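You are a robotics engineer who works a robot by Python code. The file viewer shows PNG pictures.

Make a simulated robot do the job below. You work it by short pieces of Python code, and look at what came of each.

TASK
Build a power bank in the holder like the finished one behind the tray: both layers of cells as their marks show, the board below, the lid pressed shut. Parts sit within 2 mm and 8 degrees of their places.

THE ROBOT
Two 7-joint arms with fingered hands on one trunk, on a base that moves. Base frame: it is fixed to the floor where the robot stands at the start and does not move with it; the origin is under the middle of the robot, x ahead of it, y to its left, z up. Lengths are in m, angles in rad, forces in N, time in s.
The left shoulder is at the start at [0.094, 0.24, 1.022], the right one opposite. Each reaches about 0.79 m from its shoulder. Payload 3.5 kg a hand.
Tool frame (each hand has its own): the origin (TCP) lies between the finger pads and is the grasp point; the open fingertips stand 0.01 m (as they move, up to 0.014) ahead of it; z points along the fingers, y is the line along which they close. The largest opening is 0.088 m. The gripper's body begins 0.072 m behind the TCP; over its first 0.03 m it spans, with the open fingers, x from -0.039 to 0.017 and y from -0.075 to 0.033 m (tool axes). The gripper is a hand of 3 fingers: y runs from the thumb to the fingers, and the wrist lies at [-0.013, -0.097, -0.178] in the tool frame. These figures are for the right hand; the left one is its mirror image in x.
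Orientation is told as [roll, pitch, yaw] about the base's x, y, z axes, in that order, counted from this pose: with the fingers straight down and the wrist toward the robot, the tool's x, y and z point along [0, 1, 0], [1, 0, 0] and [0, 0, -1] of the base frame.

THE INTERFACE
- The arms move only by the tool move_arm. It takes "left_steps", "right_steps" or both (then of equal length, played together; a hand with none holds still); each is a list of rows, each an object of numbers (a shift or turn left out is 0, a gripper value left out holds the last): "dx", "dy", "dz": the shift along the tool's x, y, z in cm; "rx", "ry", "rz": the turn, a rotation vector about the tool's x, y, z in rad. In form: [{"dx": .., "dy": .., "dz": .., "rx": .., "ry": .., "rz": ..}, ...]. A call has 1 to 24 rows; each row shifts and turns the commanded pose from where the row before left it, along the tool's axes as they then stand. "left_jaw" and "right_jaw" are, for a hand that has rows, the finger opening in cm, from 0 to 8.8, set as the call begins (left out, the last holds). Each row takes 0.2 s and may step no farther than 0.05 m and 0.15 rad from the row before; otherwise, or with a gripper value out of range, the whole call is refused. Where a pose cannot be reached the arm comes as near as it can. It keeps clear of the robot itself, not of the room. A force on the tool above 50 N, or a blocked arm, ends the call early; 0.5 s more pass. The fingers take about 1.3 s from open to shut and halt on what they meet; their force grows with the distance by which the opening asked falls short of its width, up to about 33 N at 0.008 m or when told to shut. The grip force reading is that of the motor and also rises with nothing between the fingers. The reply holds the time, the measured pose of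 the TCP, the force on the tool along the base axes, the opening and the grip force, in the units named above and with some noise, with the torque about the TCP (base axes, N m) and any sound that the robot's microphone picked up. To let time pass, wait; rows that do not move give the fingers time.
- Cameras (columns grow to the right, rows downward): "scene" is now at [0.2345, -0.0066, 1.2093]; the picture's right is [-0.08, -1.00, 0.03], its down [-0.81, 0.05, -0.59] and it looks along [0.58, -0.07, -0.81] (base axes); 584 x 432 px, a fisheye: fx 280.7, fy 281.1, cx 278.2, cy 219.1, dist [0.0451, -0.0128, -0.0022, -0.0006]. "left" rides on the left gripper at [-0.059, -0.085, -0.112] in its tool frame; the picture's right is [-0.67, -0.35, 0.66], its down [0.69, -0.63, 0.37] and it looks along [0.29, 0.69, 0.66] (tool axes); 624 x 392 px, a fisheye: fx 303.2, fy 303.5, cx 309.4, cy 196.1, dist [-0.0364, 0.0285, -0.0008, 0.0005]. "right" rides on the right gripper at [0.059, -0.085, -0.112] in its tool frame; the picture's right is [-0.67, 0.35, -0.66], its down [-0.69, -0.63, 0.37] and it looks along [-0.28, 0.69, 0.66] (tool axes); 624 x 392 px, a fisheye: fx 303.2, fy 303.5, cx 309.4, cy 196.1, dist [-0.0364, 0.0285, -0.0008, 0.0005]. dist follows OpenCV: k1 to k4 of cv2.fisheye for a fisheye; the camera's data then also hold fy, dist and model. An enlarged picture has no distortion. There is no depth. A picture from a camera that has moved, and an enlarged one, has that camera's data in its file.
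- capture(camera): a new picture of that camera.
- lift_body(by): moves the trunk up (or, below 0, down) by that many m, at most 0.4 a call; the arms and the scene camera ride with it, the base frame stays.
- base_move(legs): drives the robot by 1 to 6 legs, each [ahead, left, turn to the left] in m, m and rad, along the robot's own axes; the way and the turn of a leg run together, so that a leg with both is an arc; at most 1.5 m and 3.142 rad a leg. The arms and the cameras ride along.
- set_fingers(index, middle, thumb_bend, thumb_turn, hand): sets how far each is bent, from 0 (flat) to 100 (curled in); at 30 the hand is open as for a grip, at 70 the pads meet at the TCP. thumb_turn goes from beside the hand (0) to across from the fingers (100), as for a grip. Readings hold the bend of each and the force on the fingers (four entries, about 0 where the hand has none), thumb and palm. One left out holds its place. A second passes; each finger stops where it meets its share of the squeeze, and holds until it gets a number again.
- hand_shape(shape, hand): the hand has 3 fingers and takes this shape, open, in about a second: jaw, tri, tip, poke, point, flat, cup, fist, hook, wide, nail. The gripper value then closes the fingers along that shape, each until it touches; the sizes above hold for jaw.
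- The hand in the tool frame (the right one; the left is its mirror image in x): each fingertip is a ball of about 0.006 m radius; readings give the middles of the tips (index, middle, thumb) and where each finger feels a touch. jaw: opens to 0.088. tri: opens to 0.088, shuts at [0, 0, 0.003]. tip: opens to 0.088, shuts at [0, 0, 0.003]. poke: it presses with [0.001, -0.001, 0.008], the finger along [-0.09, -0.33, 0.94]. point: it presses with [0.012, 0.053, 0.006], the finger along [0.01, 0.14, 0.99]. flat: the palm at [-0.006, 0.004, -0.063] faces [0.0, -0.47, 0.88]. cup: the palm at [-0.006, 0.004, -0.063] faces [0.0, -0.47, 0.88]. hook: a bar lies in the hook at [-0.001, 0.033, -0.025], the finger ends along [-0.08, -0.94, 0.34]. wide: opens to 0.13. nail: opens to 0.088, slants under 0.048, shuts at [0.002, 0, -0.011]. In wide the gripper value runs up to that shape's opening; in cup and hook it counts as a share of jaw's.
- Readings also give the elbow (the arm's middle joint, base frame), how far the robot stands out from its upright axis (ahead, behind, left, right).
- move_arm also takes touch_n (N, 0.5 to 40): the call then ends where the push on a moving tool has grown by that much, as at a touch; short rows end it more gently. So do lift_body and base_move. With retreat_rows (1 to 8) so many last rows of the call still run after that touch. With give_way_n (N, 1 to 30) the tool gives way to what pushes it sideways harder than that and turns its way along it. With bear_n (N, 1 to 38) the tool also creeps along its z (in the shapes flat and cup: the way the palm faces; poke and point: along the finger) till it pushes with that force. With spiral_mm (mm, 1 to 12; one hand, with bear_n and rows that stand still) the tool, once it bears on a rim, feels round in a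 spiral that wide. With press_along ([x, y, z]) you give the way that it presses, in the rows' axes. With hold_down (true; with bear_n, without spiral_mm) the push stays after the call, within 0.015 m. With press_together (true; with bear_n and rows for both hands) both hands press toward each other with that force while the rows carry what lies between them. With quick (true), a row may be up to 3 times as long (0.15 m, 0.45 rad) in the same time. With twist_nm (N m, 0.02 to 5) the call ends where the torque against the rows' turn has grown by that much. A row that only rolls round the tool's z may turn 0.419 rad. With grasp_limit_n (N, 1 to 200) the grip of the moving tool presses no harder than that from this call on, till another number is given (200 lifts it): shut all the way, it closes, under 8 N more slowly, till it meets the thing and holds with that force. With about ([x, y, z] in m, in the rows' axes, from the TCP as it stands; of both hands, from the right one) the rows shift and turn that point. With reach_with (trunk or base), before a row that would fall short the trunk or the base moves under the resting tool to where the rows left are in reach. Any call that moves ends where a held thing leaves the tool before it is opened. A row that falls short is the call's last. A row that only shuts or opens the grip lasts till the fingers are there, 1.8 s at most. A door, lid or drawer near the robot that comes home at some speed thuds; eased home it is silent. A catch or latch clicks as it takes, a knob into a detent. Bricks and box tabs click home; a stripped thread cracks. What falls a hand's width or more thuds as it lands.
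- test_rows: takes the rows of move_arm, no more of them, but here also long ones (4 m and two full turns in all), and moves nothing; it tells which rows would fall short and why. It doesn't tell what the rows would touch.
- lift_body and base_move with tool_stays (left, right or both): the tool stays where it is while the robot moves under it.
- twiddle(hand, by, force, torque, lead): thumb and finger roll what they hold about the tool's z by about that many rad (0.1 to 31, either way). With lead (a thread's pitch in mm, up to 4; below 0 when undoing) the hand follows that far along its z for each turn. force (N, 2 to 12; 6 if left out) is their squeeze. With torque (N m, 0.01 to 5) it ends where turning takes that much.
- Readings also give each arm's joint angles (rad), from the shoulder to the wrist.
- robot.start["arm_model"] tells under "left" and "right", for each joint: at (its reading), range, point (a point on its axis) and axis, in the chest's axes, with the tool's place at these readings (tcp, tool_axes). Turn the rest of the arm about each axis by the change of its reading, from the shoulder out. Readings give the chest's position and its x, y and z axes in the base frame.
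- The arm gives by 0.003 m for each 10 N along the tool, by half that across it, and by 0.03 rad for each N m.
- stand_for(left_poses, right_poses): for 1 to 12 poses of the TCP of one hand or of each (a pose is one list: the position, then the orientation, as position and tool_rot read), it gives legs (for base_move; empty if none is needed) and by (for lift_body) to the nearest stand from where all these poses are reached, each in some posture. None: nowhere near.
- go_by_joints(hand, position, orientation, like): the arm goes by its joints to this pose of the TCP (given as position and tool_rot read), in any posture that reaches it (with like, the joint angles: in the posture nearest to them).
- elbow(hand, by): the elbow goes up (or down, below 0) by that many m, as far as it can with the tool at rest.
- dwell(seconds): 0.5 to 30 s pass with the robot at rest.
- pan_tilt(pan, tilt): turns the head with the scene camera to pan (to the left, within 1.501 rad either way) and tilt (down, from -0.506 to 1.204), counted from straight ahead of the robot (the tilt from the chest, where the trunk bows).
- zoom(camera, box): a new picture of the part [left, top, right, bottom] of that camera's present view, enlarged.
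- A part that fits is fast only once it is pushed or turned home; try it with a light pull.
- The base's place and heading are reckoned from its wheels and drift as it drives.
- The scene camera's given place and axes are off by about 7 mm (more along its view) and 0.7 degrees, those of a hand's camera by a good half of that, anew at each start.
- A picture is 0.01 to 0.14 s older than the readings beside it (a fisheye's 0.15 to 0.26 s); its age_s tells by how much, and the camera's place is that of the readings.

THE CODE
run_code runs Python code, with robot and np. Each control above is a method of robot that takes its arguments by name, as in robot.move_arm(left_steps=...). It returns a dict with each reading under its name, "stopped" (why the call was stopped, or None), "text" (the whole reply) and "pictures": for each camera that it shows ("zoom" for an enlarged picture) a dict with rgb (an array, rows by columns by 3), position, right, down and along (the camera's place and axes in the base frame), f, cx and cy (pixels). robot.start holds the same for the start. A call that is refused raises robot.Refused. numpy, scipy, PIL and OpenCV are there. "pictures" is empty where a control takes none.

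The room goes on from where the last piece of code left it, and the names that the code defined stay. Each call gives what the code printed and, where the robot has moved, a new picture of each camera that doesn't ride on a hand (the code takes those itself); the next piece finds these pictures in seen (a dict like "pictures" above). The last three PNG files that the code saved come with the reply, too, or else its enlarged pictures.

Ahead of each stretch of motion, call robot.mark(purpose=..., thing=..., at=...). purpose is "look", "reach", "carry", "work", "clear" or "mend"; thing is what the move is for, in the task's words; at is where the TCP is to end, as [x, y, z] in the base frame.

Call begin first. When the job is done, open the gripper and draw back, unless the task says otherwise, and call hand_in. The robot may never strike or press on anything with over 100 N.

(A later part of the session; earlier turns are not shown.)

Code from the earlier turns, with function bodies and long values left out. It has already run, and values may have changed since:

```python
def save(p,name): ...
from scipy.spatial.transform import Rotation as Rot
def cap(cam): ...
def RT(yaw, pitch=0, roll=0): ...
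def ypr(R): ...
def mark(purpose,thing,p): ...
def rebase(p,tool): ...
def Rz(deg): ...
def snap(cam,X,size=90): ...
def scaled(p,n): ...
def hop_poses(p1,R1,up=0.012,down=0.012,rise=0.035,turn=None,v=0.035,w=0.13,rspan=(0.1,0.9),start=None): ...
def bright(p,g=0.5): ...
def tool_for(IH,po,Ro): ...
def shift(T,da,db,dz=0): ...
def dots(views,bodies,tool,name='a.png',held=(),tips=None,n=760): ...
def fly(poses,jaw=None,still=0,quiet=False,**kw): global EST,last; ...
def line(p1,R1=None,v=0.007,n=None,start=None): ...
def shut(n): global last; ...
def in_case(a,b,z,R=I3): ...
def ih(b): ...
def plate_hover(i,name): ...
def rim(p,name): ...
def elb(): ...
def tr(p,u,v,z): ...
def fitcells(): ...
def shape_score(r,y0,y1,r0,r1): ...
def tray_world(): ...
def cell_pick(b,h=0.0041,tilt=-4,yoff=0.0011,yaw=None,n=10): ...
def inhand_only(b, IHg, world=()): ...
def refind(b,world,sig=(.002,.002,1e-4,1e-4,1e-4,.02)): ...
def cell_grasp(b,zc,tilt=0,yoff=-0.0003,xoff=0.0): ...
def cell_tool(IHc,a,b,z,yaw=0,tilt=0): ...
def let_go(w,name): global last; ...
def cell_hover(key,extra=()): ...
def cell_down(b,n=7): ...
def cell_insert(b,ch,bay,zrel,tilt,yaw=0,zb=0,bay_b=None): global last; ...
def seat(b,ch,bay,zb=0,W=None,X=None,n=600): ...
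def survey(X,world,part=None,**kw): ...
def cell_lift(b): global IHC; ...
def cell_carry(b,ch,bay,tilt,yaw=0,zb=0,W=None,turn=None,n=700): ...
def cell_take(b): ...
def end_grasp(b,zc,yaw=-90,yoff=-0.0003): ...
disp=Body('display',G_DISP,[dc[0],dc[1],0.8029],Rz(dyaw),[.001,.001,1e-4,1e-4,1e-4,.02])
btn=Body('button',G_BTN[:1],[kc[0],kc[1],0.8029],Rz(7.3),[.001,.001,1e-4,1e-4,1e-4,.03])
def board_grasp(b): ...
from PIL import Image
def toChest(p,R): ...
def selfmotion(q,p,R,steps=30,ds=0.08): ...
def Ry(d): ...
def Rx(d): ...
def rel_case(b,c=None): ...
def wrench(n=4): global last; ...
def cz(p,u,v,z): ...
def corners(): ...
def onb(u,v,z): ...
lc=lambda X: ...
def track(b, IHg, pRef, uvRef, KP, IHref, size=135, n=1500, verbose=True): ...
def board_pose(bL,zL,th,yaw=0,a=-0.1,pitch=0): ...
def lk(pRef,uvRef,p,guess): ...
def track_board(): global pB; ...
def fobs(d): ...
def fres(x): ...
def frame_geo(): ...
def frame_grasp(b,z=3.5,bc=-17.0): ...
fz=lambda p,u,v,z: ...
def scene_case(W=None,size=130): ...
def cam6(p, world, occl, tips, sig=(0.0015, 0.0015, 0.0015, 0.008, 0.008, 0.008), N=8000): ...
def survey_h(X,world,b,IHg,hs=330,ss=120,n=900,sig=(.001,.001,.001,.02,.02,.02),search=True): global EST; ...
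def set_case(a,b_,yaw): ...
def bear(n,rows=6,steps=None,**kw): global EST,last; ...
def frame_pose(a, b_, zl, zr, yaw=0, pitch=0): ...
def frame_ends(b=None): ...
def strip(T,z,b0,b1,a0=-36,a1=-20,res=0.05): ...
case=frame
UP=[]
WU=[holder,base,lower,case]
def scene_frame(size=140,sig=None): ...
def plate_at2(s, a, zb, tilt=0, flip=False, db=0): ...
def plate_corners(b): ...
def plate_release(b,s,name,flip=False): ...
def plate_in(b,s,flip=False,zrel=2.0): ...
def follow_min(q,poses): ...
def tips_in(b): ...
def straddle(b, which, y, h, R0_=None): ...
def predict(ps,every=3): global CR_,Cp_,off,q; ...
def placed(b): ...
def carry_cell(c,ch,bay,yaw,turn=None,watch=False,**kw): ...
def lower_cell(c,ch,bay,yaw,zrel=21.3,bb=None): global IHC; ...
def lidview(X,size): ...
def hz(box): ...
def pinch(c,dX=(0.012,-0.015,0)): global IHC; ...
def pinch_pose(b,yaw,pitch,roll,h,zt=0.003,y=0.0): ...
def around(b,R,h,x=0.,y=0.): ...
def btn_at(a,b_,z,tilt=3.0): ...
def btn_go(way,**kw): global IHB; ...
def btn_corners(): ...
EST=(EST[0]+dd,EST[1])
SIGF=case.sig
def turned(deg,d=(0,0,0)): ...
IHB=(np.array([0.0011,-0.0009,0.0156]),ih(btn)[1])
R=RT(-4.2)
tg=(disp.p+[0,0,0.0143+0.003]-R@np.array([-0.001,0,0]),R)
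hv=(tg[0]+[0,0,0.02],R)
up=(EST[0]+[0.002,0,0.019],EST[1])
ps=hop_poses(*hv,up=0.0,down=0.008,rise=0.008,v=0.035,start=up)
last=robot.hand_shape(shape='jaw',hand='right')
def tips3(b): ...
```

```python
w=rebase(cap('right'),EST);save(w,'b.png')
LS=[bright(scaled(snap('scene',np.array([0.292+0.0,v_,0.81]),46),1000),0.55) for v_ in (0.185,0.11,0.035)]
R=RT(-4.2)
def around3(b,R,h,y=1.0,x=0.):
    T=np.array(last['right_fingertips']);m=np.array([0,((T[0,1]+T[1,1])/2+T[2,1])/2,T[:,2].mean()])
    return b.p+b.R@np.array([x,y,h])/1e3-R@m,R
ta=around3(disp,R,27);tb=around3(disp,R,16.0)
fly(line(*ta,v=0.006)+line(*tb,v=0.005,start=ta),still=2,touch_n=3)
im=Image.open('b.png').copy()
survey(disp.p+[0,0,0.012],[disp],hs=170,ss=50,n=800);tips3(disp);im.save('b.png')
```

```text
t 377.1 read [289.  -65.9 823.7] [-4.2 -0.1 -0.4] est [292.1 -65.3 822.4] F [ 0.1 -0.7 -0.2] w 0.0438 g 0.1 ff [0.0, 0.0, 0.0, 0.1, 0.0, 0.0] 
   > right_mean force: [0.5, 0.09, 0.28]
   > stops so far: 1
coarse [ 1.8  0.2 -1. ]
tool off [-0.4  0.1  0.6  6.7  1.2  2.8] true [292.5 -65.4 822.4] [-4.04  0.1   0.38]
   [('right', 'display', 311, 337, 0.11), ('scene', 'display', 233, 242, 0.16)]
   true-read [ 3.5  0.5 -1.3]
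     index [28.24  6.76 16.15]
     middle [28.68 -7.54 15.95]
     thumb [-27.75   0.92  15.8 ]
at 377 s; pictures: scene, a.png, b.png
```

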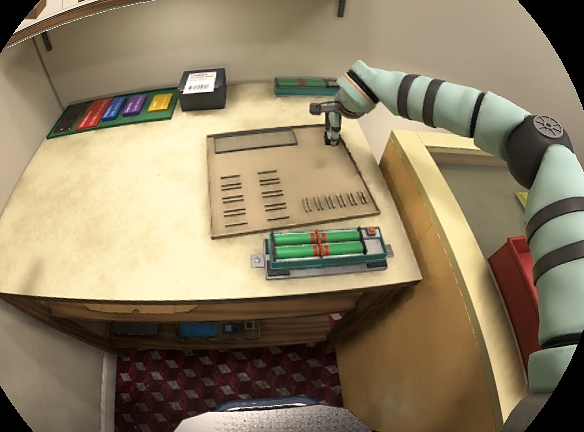

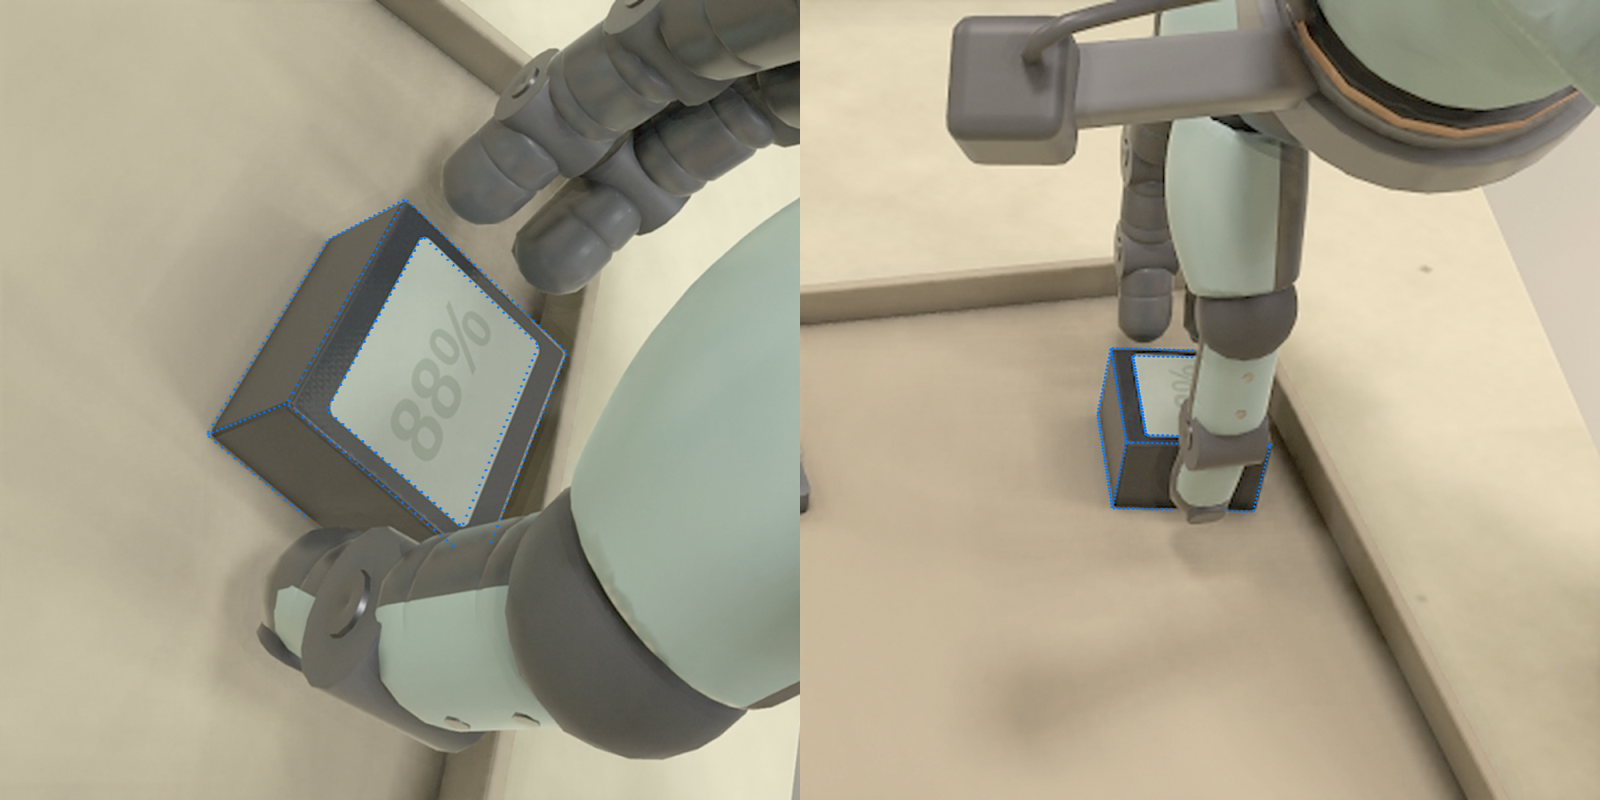

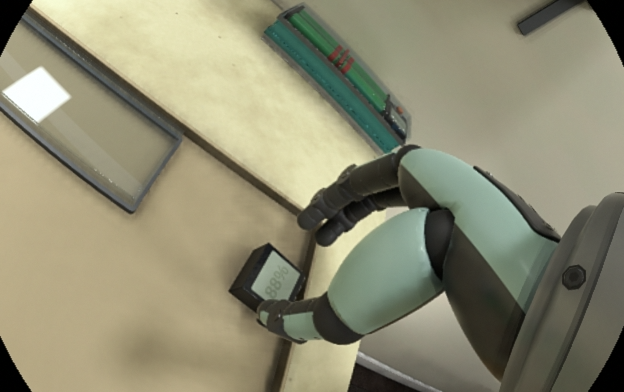

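```python
EST_D=EST
a=hz([70,90,210,230]);b=hz([0,0,150,150]);sm=hz([250,0,420,170])
fly(line(*shift(EST,0,0,-1.8),n=1),still=1,touch_n=3)
shut(12)
disp.sig=[.001,.001,.0004,.01,.01,.02];disp.half=0.028
cc=disp.copy();p=inhand_only(cc,ih(disp));tips3(cc)
dots([p],[cc],EST,'a.png',held=[cc],n=800)
Image.fromarray(np.concatenate([bright(scaled(x,800),0.6)['rgb'] for x in (a,sm)],1)).save('b.png')
```

```text
t 377.9 read [289.2 -65.  821.5] [-4.2 -0.1 -0.4] est [292.5 -65.4 820.6] F [ 0.2  0.8 -0.4] w 0.0438 g 0.1 ff [0.0, 0.0, 0.0, 0.0, 0.0, 0.0] 
   > stops so far: 1
t 379.3 read [289.2 -64.8 821.3] [-4.2 -0.1 -0.4] est [292.5 -65.4 820.6] F [-0.1 -0.5 -0.9] w 0.0277 g 12.0 ff [7.3, 3.8, 0.0, 0.0, 11.1, 0.1] 
   > right_mean force: [0.0, -0.12, -0.08]
   > right_touch: [[0.005, 0.0147, 0.0026], [-0.0096, 0.0148, 0.0036], [-0.0001, -0.0165, 0.0017]]
   > stops so far: 1
   tips [[0.0048, 0.0191, 0.0022], [-0.0088, 0.0188, 0.003], [-0.0001, -0.0214, 0.002]]
   display [298.92 -90.28 803.34] rpy [ 0.23 -0.   -4.67] in hand [-1.62 -1.62 17.26]
     index [20.77  6.3  15.04]
     middle [20.41 -7.3  14.2 ]
     thumb [-19.75   1.55  15.3 ]
at 379 s; pictures: scene, a.png, b.png
```

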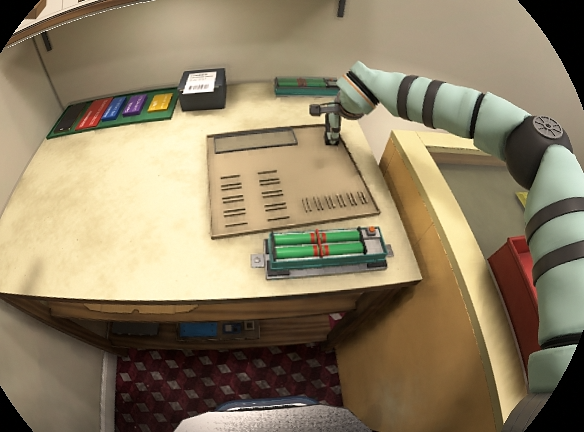

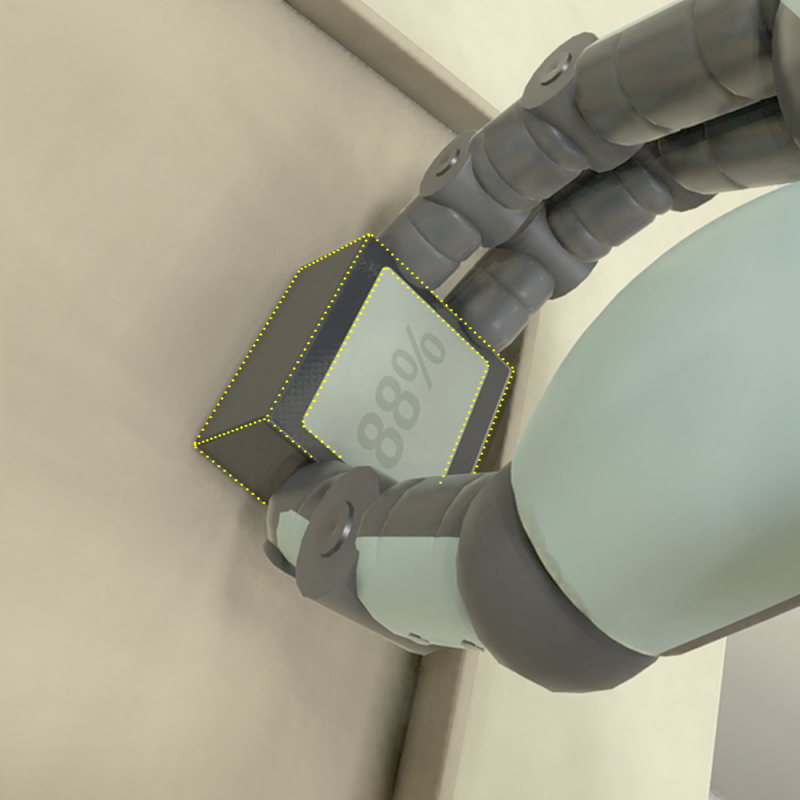

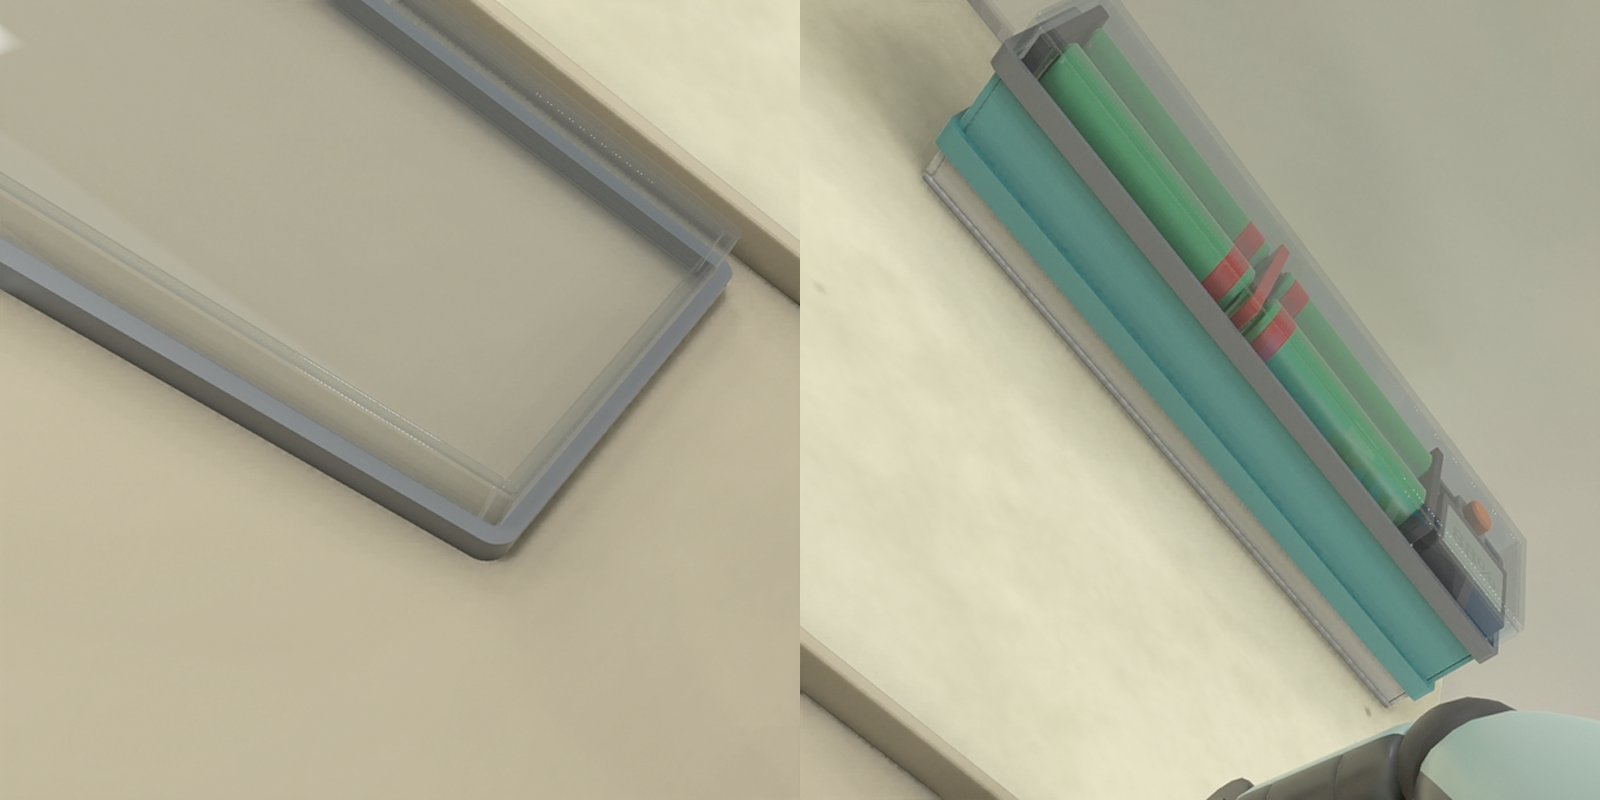

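```python
disp.p,disp.R=cc.p,cc.R;IHD=ih(disp)
def disp_at(a,br,zr,th=12,fr=0):
    # a: the middle, front to back; br, zr: the lower right edge; th: left side up; fr: front edge down
    R=Ry(-fr)@Rx(th)@Rz(-90);c_=np.array([a,br,zr])-R@np.array([15.8,0,0]);return in_case(*c_,R)
def disp_corners():
    for nm,sx,sy in(('right front',1,-1),('right rear',1,1),('left front',-1,-1),('left rear',-1,1)): print('    ',nm,(case.R.T@(disp.p+disp.R@np.array([sx*15.8,sy*15.1,0])/1e3-case.p)*1e3).round(2))
    for nm,t in zip(('index','middle','thumb'),np.array(last['right_fingertips'])): print('    ',nm,(case.R.T@(EST[0]+EST[1]@t-case.p)*1e3).round(2))
case.sig=SIGF
tg=tool_for(IHD,*disp_at(-8.3,-105.5,27));print(tg[0]*1e3,ypr(tg[1]))
ps=hop_poses(*tg,up=0.02,down=0.006,rise=0.018,v=0.025,w=0.12,rspan=(0.1,0.9),start=EST)
fin=tool_for(IHD,*disp_at(-8.3,-106.6,2.7));o=predict(ps+[fin],3)
mark('carry','display',fin[0])
fly(ps,still=3);print(elb())
disp.sig=[.001,.001,.001,.03,.03,.03]
survey(in_case(-2,-82,18)[0],WU+UP,disp,hs=200,ss=60,n=800,IHg=IHD);rel_case(disp);disp_corners()
```

```text
[-15.1903 -75.9281 880.5344] [-89.6268  12.1161  -0.0664]
0 -4.0 [ 1.9   0.85 -1.71  1.15 -2.05  1.   -2.44] [-0.049 -0.218  1.081] [ 0.191 -0.075  1.014]
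3 -9.0 [ 1.99  0.91 -1.74  1.26 -2.08  1.12 -2.35] [-0.058 -0.227  1.108] [ 0.175 -0.069  1.051]
6 -28.0 [ 2.12  1.   -1.81  1.53 -2.19  1.41 -1.97] [-0.075 -0.241  1.144] [ 0.125 -0.047  1.075]
9 -46.0 [ 2.21  1.07 -1.85  1.79 -2.22  1.67 -1.66] [-0.094 -0.255  1.168] [ 0.069 -0.032  1.088]
12 -63.0 [ 2.27  1.13 -1.84  2.   -2.18  1.88 -1.37] [-0.108 -0.267  1.18 ] [ 0.018 -0.023  1.094]
15 -83.0 [ 2.25  1.18 -1.78  2.15 -2.08  2.03 -1.04] [-0.115 -0.278  1.178] [-0.02  -0.02   1.095]
18 -90.0 [ 2.21  1.19 -1.75  2.21 -2.05  2.04 -0.88] [-0.113 -0.283  1.168] [-0.032 -0.021  1.082]
19 -90.0 [ 2.15  1.17 -1.76  2.22 -2.08  2.   -0.83] [-0.106 -0.283  1.155] [-0.032 -0.022  1.058]
t 383.8 read [-20.1 -75.3 880.1] [-90.1  10.9   0.3] est [-15.2 -75.9 880.5] F [-0.1 -0.2  0.5] w 0.0277 g 12.2 ff [7.2, 3.7, 0.1, 0.1, 10.8, 0.0] 
   > right_mean force: [0.07, 0.08, -0.26]
   > right_touch: [[0.0046, 0.0147, 0.0026], [-0.0086, 0.0152, 0.0029], [0.0003, -0.0173, 0.0019]]
   > stops so far: 1
[-0.1066 -0.2765  1.1665]
coarse [-5.7 -3.2 -2.3]
tool off [  0.3   0.5  -0.1 -14.    3.4  -3. ] true [-22.  -78.2 877.5] [-89.84  11.31  -0.27]
   [('right', 'holder', 111, 118, 0.12), ('right', 'base', 232, 256, 0.17), ('right', 'frame', 1001, 1130, 0.15), ('scene', 'holder', 136, 155, 0.12), ('scene', 'base', 247, 258, 0.15), ('scene', 'frame', 821, 931, 0.11)]
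   frame [  0.09   0.35 833.77] rpy [ 0.03  0.15 -0.17] sd [0.06 0.07 0.1 ] [0.03 0.03 0.03]
   scores [1.94, 1.94, 1.94] 1.94
   display [-15.02 -91.72 861.12] rpy [  0.79  11.55 -91.02] in hand [-1.08 -2.05 17.1 ]
   true-read [-1.8 -2.9 -2.6]
   display in frame [-14.9  -92.1   27.36] rpy [  0.95  11.53 -90.82]
     right front [ -30.22 -107.32   23.96]
     right rear [  -0.03 -107.85   24.44]
     left front [-29.78 -76.36  30.27]
     left rear [  0.41 -76.89  30.76]
     index [  -9.19 -115.8    37.81]
     middle [ -22.78 -115.25   37.12]
     thumb [-13.76 -76.09  45.95]
at 384 s; pictures: scene, a.png
```

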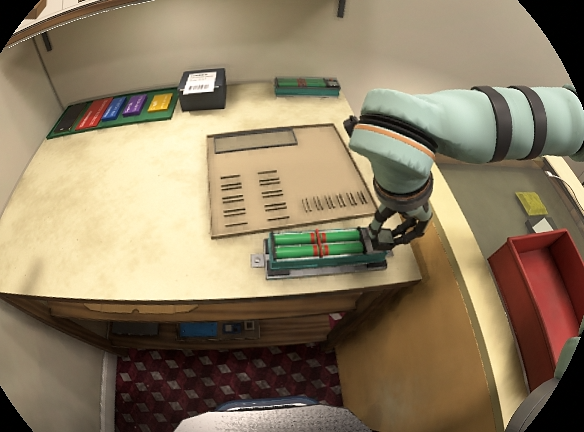

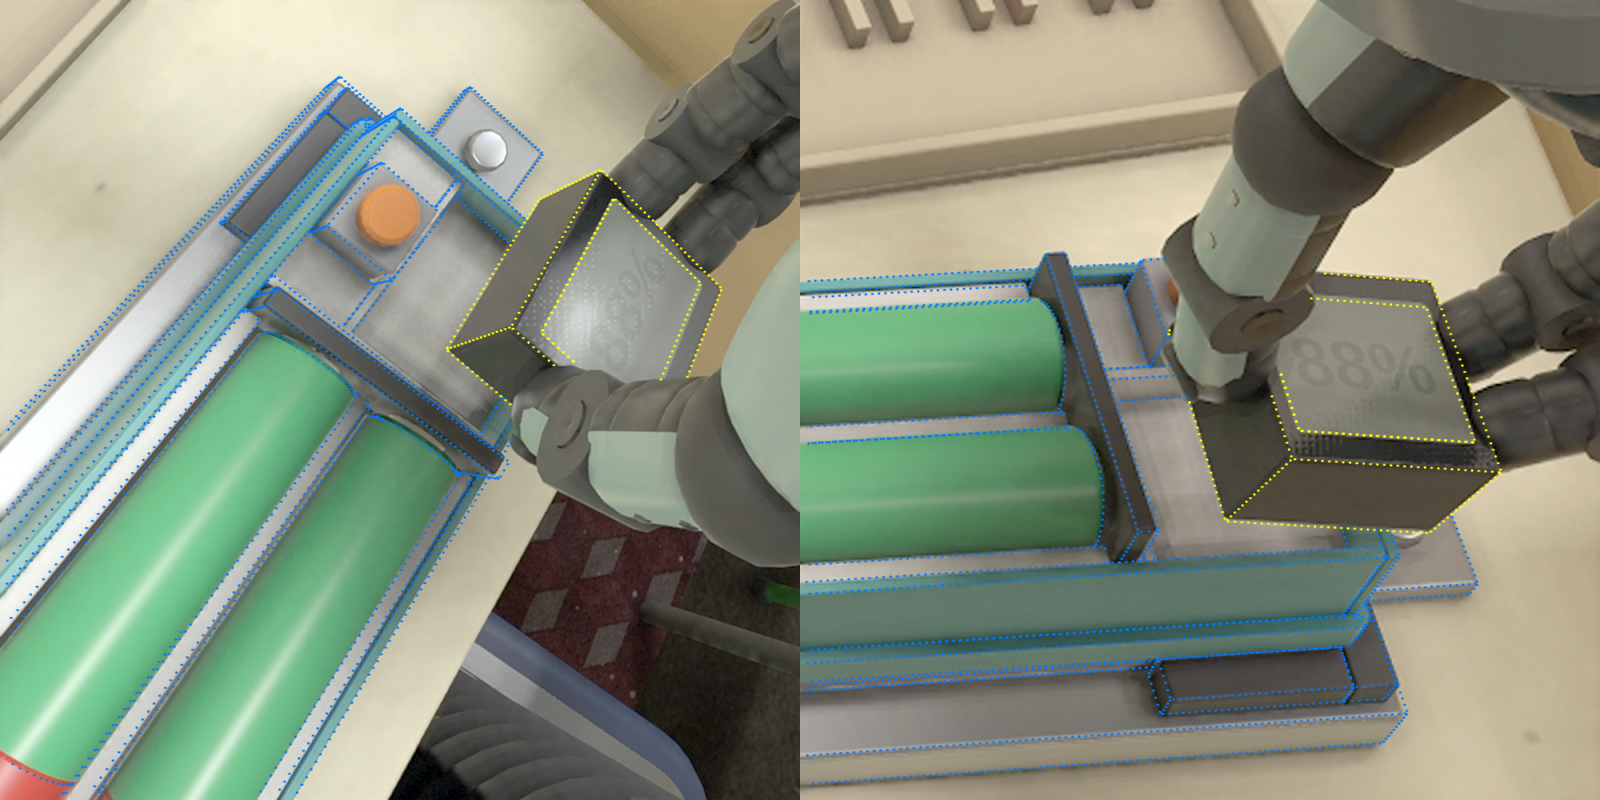

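```python
def disp_go(way,touch=2.5,first=None):
    global IHD
    IHD=ih(disp);T=[tool_for(IHD,*disp_at(*w)) for w in way]
    fly(T if first is None else line(*T[0],n=first)+T[1:],touch_n=touch,still=2)
    disp.sig=[.0005,.0005,.0005,.02,.02,.02]
    survey(in_case(-4,-84,14)[0],WU+UP,disp,hs=190,ss=56,n=800,IHg=IHD);rel_case(disp);disp_corners()
disp_go([(-9.0,-106.3,21),(-8.2,-106.1,17),(-8.1,-106.0,13.8),(-8.1,-106.0,12.0)],first=2)
```

```text
t 385.7 read [-11.8 -72.4 868.1] [-89.   11.6  -0.6] est [-14.9 -76.7 865.3] F [ 0.9 -0.4 -0.2] w 0.0277 g 12.5 ff [7.2, 3.7, 0.0, 0.0, 10.9, 0.0] 
   > right_mean force: [-0.12, 0.09, -0.41]
   > right_touch: [[0.0053, 0.0149, 0.002], [-0.0084, 0.0146, 0.003], [0.0, -0.0168, 0.0023]]
   > stops so far: 1
coarse [-0.4  1.2  0.7]
tool off [-0.2  0.3  0.1 -2.  -7.9 -2.3] true [-13.8 -73.7 866.6] [-89.06  11.67  -0.75]
   [('right', 'holder', 114, 120, 0.14), ('right', 'base', 205, 216, 0.16), ('right', 'frame', 866, 912, 0.07), ('scene', 'holder', 139, 160, 0.13), ('scene', 'base', 253, 268, 0.1), ('scene', 'frame', 820, 867, 0.09)]
   frame [  0.13   0.45 833.65] rpy [ 0.04  0.14 -0.15] sd [0.06 0.07 0.09] [0.03 0.03 0.03]
   scores [1.92, 1.92, 1.92] 1.94
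   display [ -7.37 -87.24 850.74] rpy [ -1.48  12.08 -90.28] in hand [-1.43 -2.14 16.64]
   true-read [-2.  -1.3 -1.5]
   display in frame [ -7.32 -87.7   17.13] rpy [ -1.33  12.04 -90.1 ]
     right front [ -22.44 -103.19   14.18]
     right rear [   7.75 -103.1    13.49]
     left front [-22.39 -72.29  20.77]
     left rear [  7.81 -72.2   20.08]
     index [  -0.82 -111.36   26.93]
     middle [ -14.43 -111.01   26.34]
     thumb [ -5.91 -71.77  35.34]
at 386 s; pictures: scene, a.png
```

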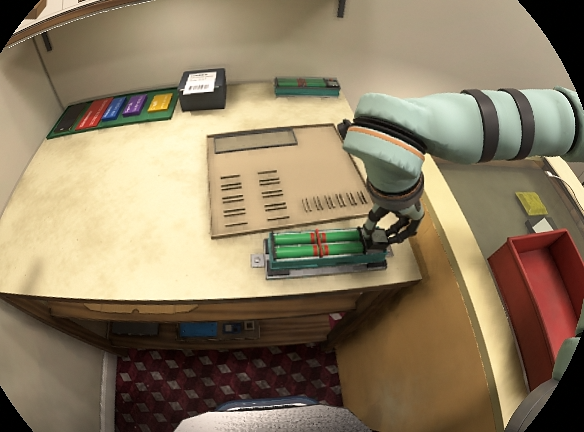

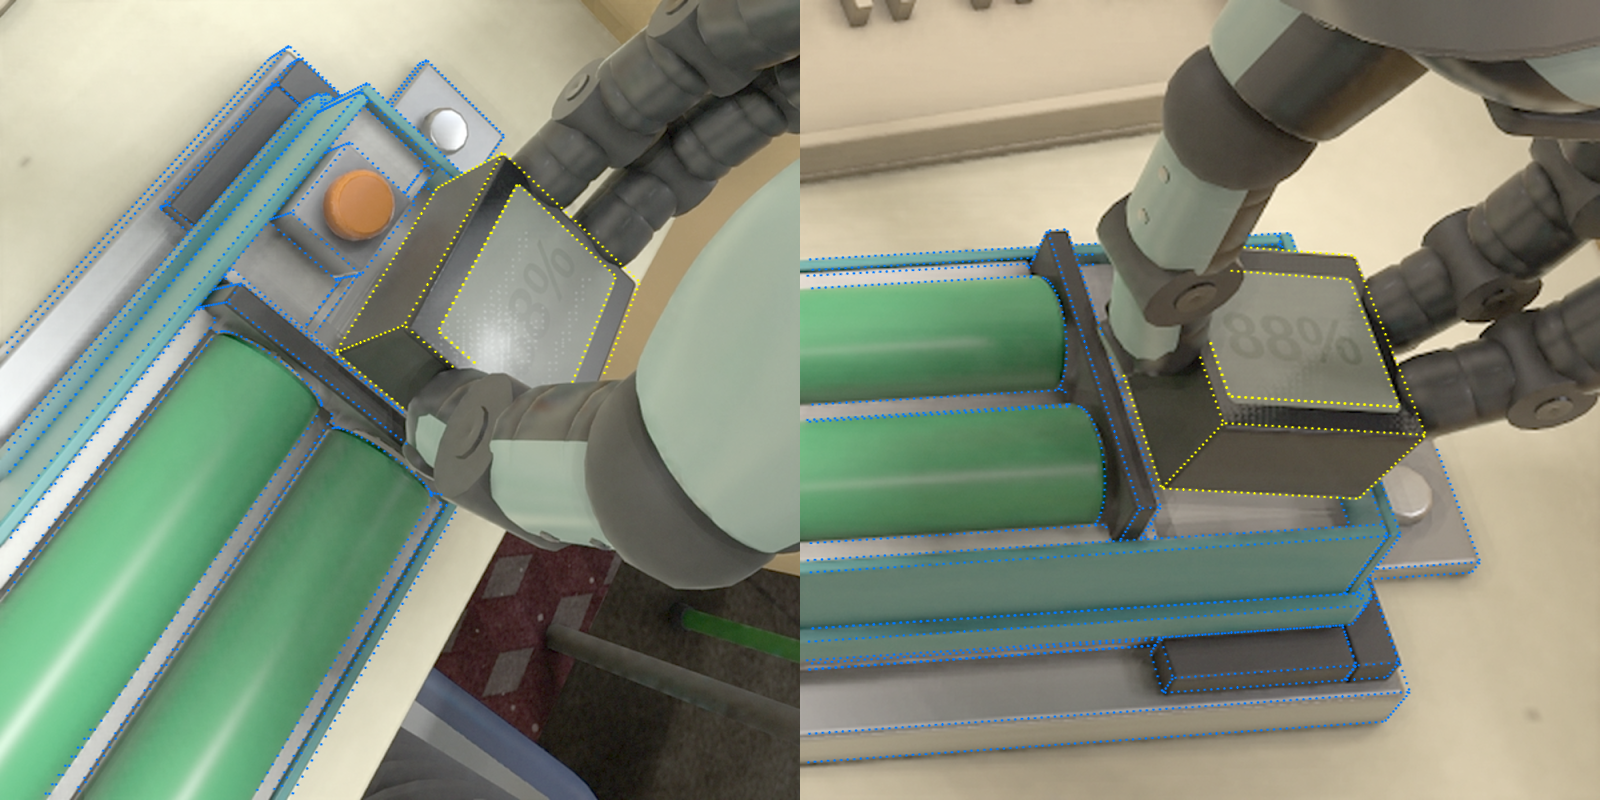

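```python
disp_go([(-7.6,-104.6,13.4,12,0.5),(-7.8,-105.6,12.4,12,1),(-7.8,-105.7,11.2,12,1)])
```

```text
t 386.8 read [-13.6 -76.  865. ] [-88.5  11.9   1.6] est [-15.  -76.2 864. ] F [-0.4  0.1 -1.1] w 0.0277 g 12.0 ff [7.2, 3.7, 0.0, 0.0, 10.9, 0.0] 
   > right_mean force: [-0.26, 0.0, -0.62]
   > right_touch: [[0.0053, 0.0157, 0.0033], [-0.0094, 0.0154, 0.0033], [0.0002, -0.017, 0.0024]]
   > stops so far: 1
coarse [-0.4 -0.5  0.7]
tool off [ 0.1  0.2  0.5 -2.8  1.8  2.7] true [-15.1 -77.1 864.8] [-88.63  11.46   1.48]
   [('right', 'holder', 99, 120, 0.05), ('right', 'base', 208, 212, 0.07), ('right', 'frame', 881, 991, 0.07), ('scene', 'holder', 138, 160, 0.12), ('scene', 'base', 251, 266, 0.1), ('scene', 'frame', 817, 864, 0.1)]
   frame [  0.1    0.45 833.76] rpy [ 0.04  0.13 -0.16] sd [0.06 0.07 0.1 ] [0.03 0.03 0.03]
   scores [1.88, 1.89, 1.88] 1.9
   display [ -8.2  -91.19 847.93] rpy [  1.37  12.43 -89.62] in hand [-1.59 -1.49 17.49]
   true-read [-1.5 -1.1 -0.2]
   display in frame [ -8.08 -91.65  14.23] rpy [  1.51  12.38 -89.42]
     right front [ -23.02 -107.15   10.45]
     right rear [   7.17 -107.02   11.23]
     left front [-23.33 -76.29  17.23]
     left rear [  6.86 -76.15  18.  ]
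     index [  -1.82 -114.82   25.31]
     middle [ -15.4  -114.46   24.21]
     thumb [ -7.23 -75.19  33.38]
at 387 s; pictures: scene, a.png
```

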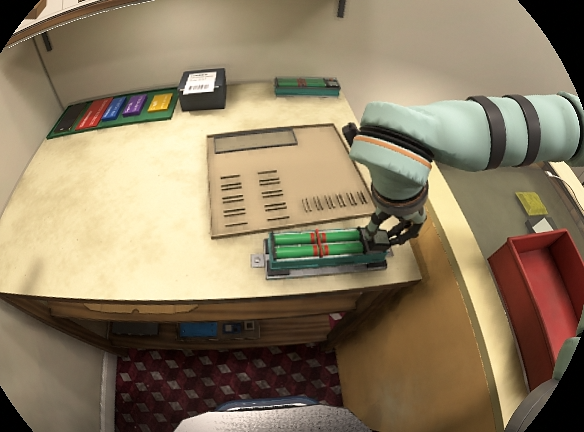

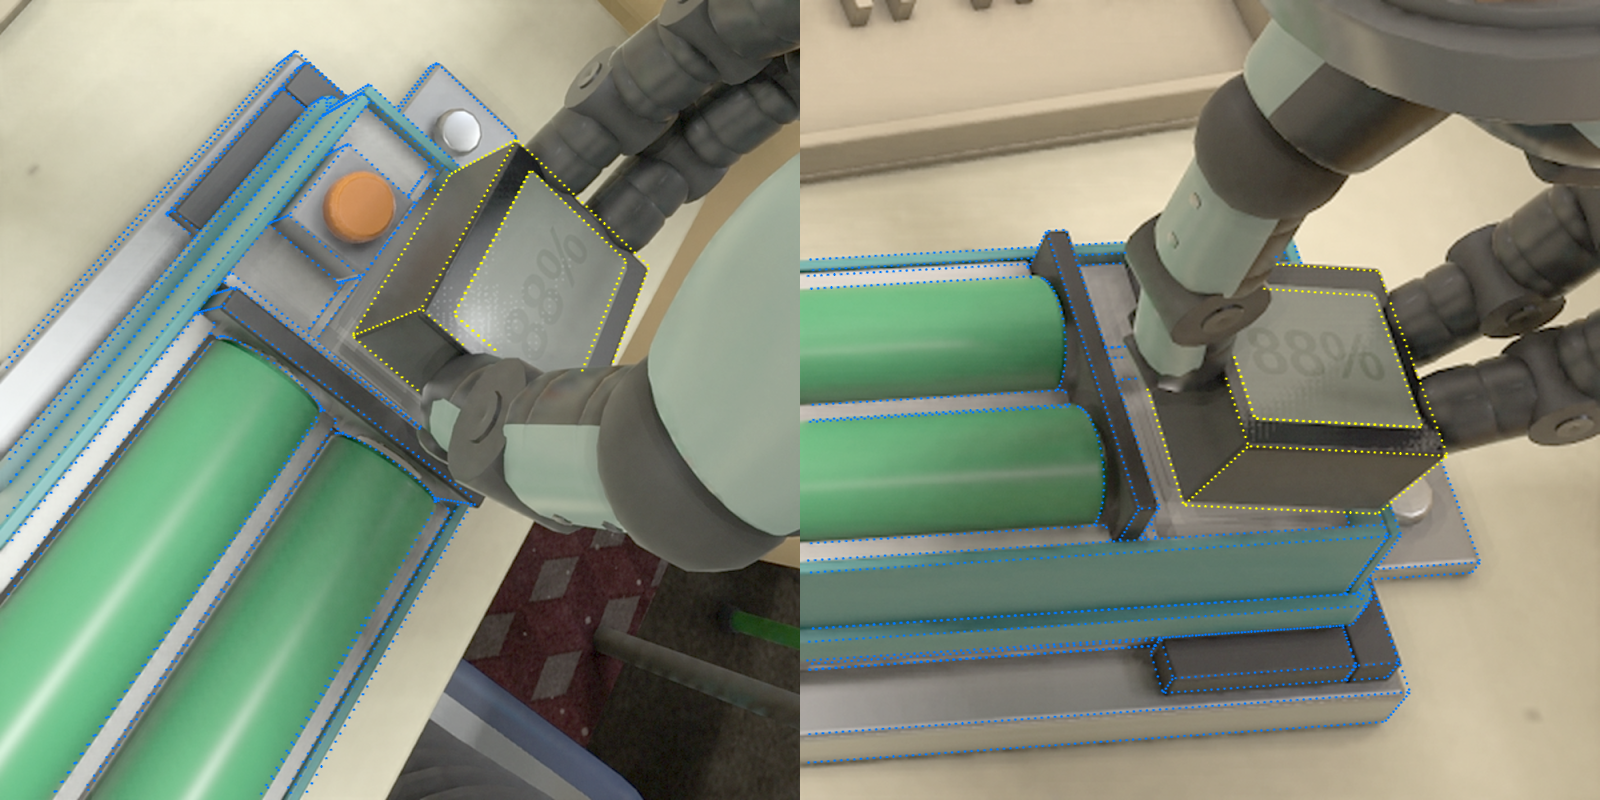

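```python
IHD=ih(disp)
way=[(0,0.2,-1.4),(-0.1,0.3,-2.8),(-0.35,0.35,-3.8),(-0.4,0.45,-5.0),(-0.4,0.6,-6.2),(-0.4,0.7,-7.3)]
fly([shift(EST,*w) for w in way],touch_n=2.5,still=2)
survey(in_case(-4,-84,14)[0],WU+UP,disp,hs=190,ss=56,n=800,IHg=IHD);rel_case(disp);disp_corners()
```

```text
t 388.6 read [-14.1 -75.4 858.8] [-88.5  11.9   1.6] est [-15.5 -76.4 857.5] F [0.6 0.7 0.4] w 0.0264 g 11.9 ff [7.3, 4.5, 0.0, 0.1, 11.8, 0.1] 
   > right_mean force: [0.18, 0.17, 0.34]
   > right_touch: [[0.0051, 0.0143, 0.003], [-0.01, 0.0152, 0.0033], [-0.0003, -0.0174, 0.0019]]
   > stops so far: 1
coarse [ 0.1  0.1 -0.4]
tool off [-0.   0.1 -0.1  0.  -0.2  0.5] true [-15.3 -76.4 857.2] [-88.6   11.46   1.49]
   [('right', 'holder', 102, 120, 0.06), ('right', 'base', 196, 200, 0.07), ('right', 'frame', 831, 897, 0.07), ('scene', 'holder', 141, 160, 0.12), ('scene', 'base', 248, 262, 0.1), ('scene', 'frame', 791, 847, 0.09)]
   frame [  0.08   0.51 833.81] rpy [ 0.05  0.13 -0.17] sd [0.06 0.07 0.1 ] [0.03 0.03 0.03]
   scores [1.92, 1.92, 1.92] 1.94
   display [ -8.79 -89.99 840.19] rpy [  0.97  13.09 -88.64] in hand [-1.93 -1.92 17.66]
   true-read [-1.2 -1.  -1.6]
   display in frame [ -8.61 -90.52   6.44] rpy [  1.09  13.04 -88.44]
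     right front [ -23.28 -106.25    2.59]
     right rear [   6.91 -105.56    3.16]
     left front [-24.12 -75.48   9.73]
     left rear [  6.07 -74.79  10.29]
     index [  -1.46 -113.87   15.85]
     middle [ -15.58 -113.79   16.52]
     thumb [ -8.52 -75.17  25.33]
at 389 s; pictures: scene, a.png
```

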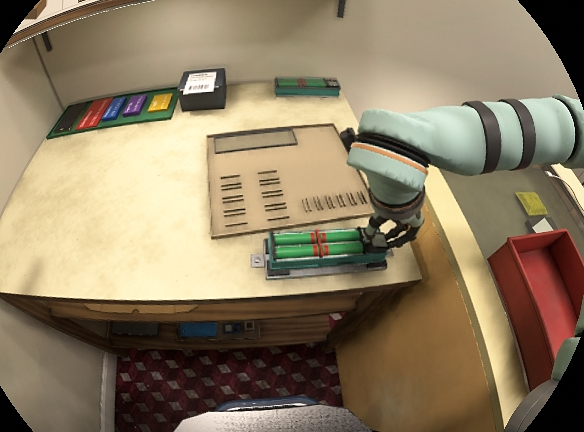

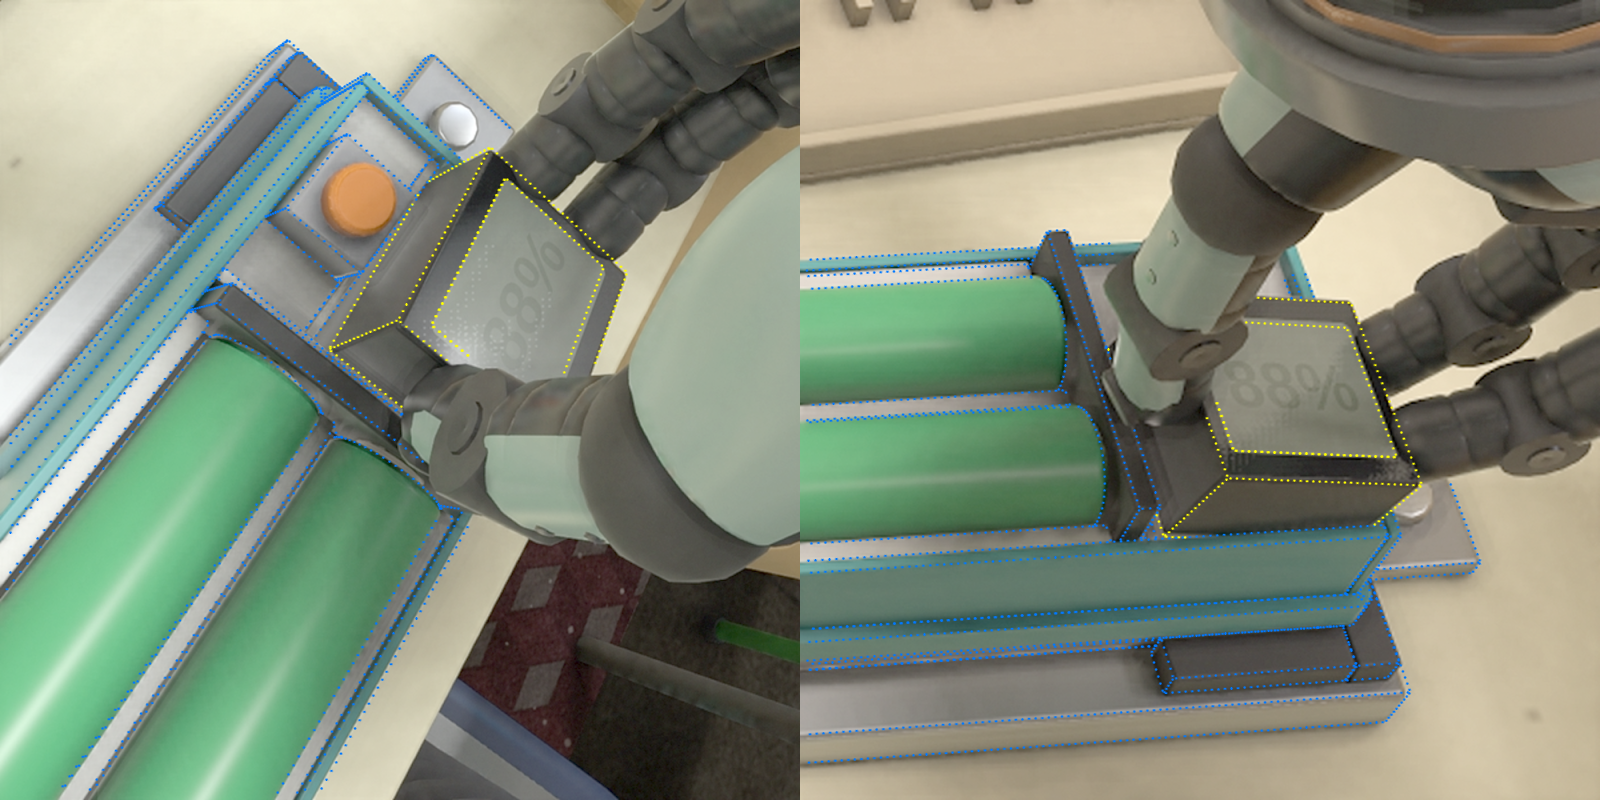

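```python
IHD=ih(disp);pc=disp.p.copy()
fly([turned(-0.7,(0.1,-0.15,-0.3)),turned(-1.2,(0.2,-0.25,-0.8)),turned(-1.2,(0.2,-0.2,-1.4))],touch_n=3,still=2)
survey(in_case(-4,-84,14)[0],WU+UP,disp,hs=190,ss=56,n=800,IHg=IHD);rel_case(disp);disp_corners()
```

```text
t 390.0 read [-15.  -74.8 856.7] [-89.9  11.9   1.8] est [-15.3 -76.6 855.8] F [ 0.8 -0.1  0.2] w 0.0264 g 12.0 ff [7.2, 4.6, 0.0, 0.1, 11.9, 0.1] 
   > right_mean force: [0.5, 0.36, 1.09]
   > right_touch: [[0.0049, 0.0153, 0.0026], [-0.0092, 0.0148, 0.0025], [-0.0006, -0.0172, 0.0014]]
   > stops so far: 1
coarse [ 0.2 -0.2 -0.2]
tool off [-0.2  0.2  0.2 -1.8 -3.3 -1.5] true [-15.7 -76.3 855.6] [-89.85  11.36   1.68]
   [('right', 'holder', 110, 120, 0.06), ('right', 'base', 192, 196, 0.08), ('right', 'frame', 824, 909, 0.07), ('scene', 'holder', 113, 131, 0.15), ('scene', 'base', 248, 260, 0.1), ('scene', 'frame', 735, 811, 0.11)]
   frame [ -0.08   0.51 833.79] rpy [ 0.05  0.12 -0.22] sd [0.06 0.07 0.1 ] [0.03 0.03 0.03]
   scores [1.91, 1.91, 1.91] 1.91
   display [ -9.27 -89.8  838.64] rpy [  0.07  13.21 -90.03] in hand [-2.21 -2.02 17.63]
   true-read [-0.8 -1.5 -1.1]
   display in frame [ -8.86 -90.34   4.92] rpy [  0.19  13.16 -89.78]
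     right front [ -23.9  -105.77    1.27]
     right rear [   6.3  -105.67    1.37]
     left front [-24.02 -75.     8.47]
     left rear [  6.18 -74.9    8.56]
     index [  -1.97 -113.91   14.35]
     middle [ -16.09 -113.52   14.98]
     thumb [ -8.22 -75.05  23.74]
at 390 s; pictures: scene, a.png
```

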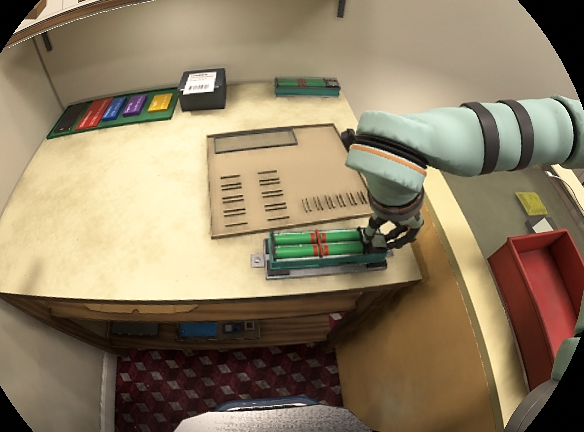

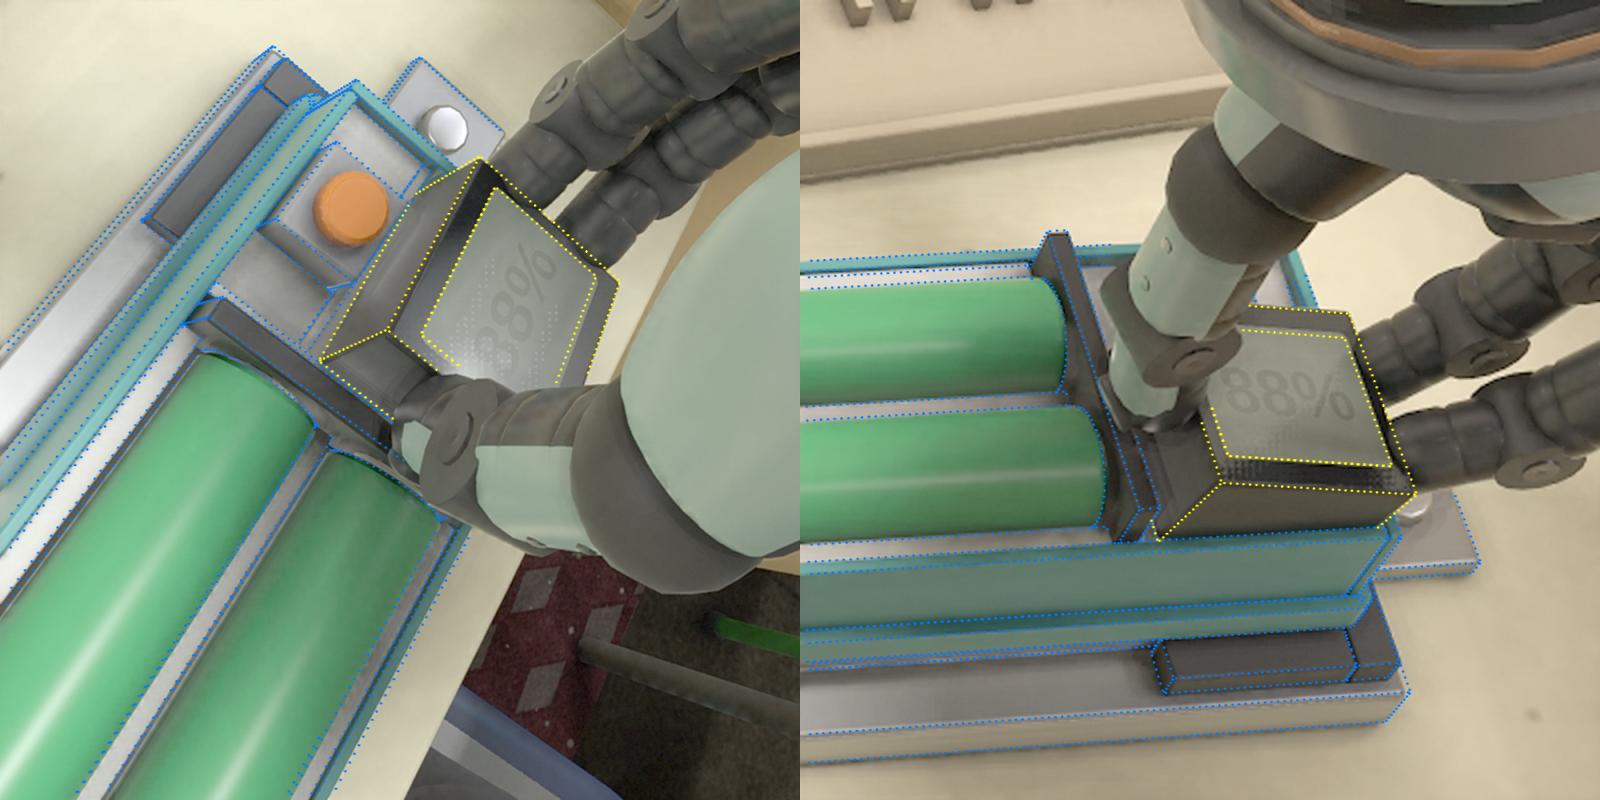

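```python
let_go(4.0,'display')
disp.p,disp.R=in_case(-8.4,-91.3,0,Rz(-90));disp.sig=[.0007,.0007,.0007,.02,.02,.02]
survey(in_case(-4,-84,14)[0],WU+UP+[disp],hs=190,ss=56,n=800);rel_case(disp);disp_corners()
```

```text
t 391.5 read [-15.1 -74.8 856.5] [-89.9  11.6   1.8] est [-15.7 -76.3 855.6] F [-0.1 -0.4 -0.2] w 0.0392 g 0.1 ff [0.0, 0.1, 0.1, 0.0, 0.0, 0.1] 
   > right_mean force: [0.43, 0.24, 0.39]
   > stops so far: 1
coarse [-0.  -0.2 -0.2]
tool off [-0.1  0.2  0.2 -0.6 -1.  -0.5] true [-16.  -76.2 855.4] [-89.86  11.32   1.74]
   [('right', 'holder', 109, 120, 0.04), ('right', 'base', 197, 204, 0.07), ('right', 'frame', 775, 846, 0.06), ('right', 'display', 118, 247, 0.1), ('scene', 'holder', 115, 131, 0.18), ('scene', 'base', 253, 266, 0.1), ('scene', 'frame', 760, 839, 0.1), ('scene', 'display', 103, 234, 0.11)]
   frame [ -0.09   0.54 833.84] rpy [ 0.06  0.11 -0.24] sd [0.06 0.07 0.1 ] [0.03 0.03 0.03]
   display [ -9.12 -91.2  833.81] rpy [ -0.29  -1.39 -89.93] sd [0.14 0.14 0.15] [0.39 0.41 0.23]
   true-read [-0.9 -1.3 -1.1]
   display in frame [ -8.65 -91.78   0.04] rpy [ -0.18  -1.44 -89.69]
     right front [ -23.66 -107.65    0.49]
     right rear [   6.54 -107.49    0.39]
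     left front [-23.83 -76.06  -0.31]
     left rear [  6.37 -75.9   -0.41]
     index [  -2.7  -120.39   12.63]
     middle [ -18.43 -120.07   13.17]
     thumb [ -7.17 -68.4   25.17]
at 392 s; pictures: scene, a.png
```

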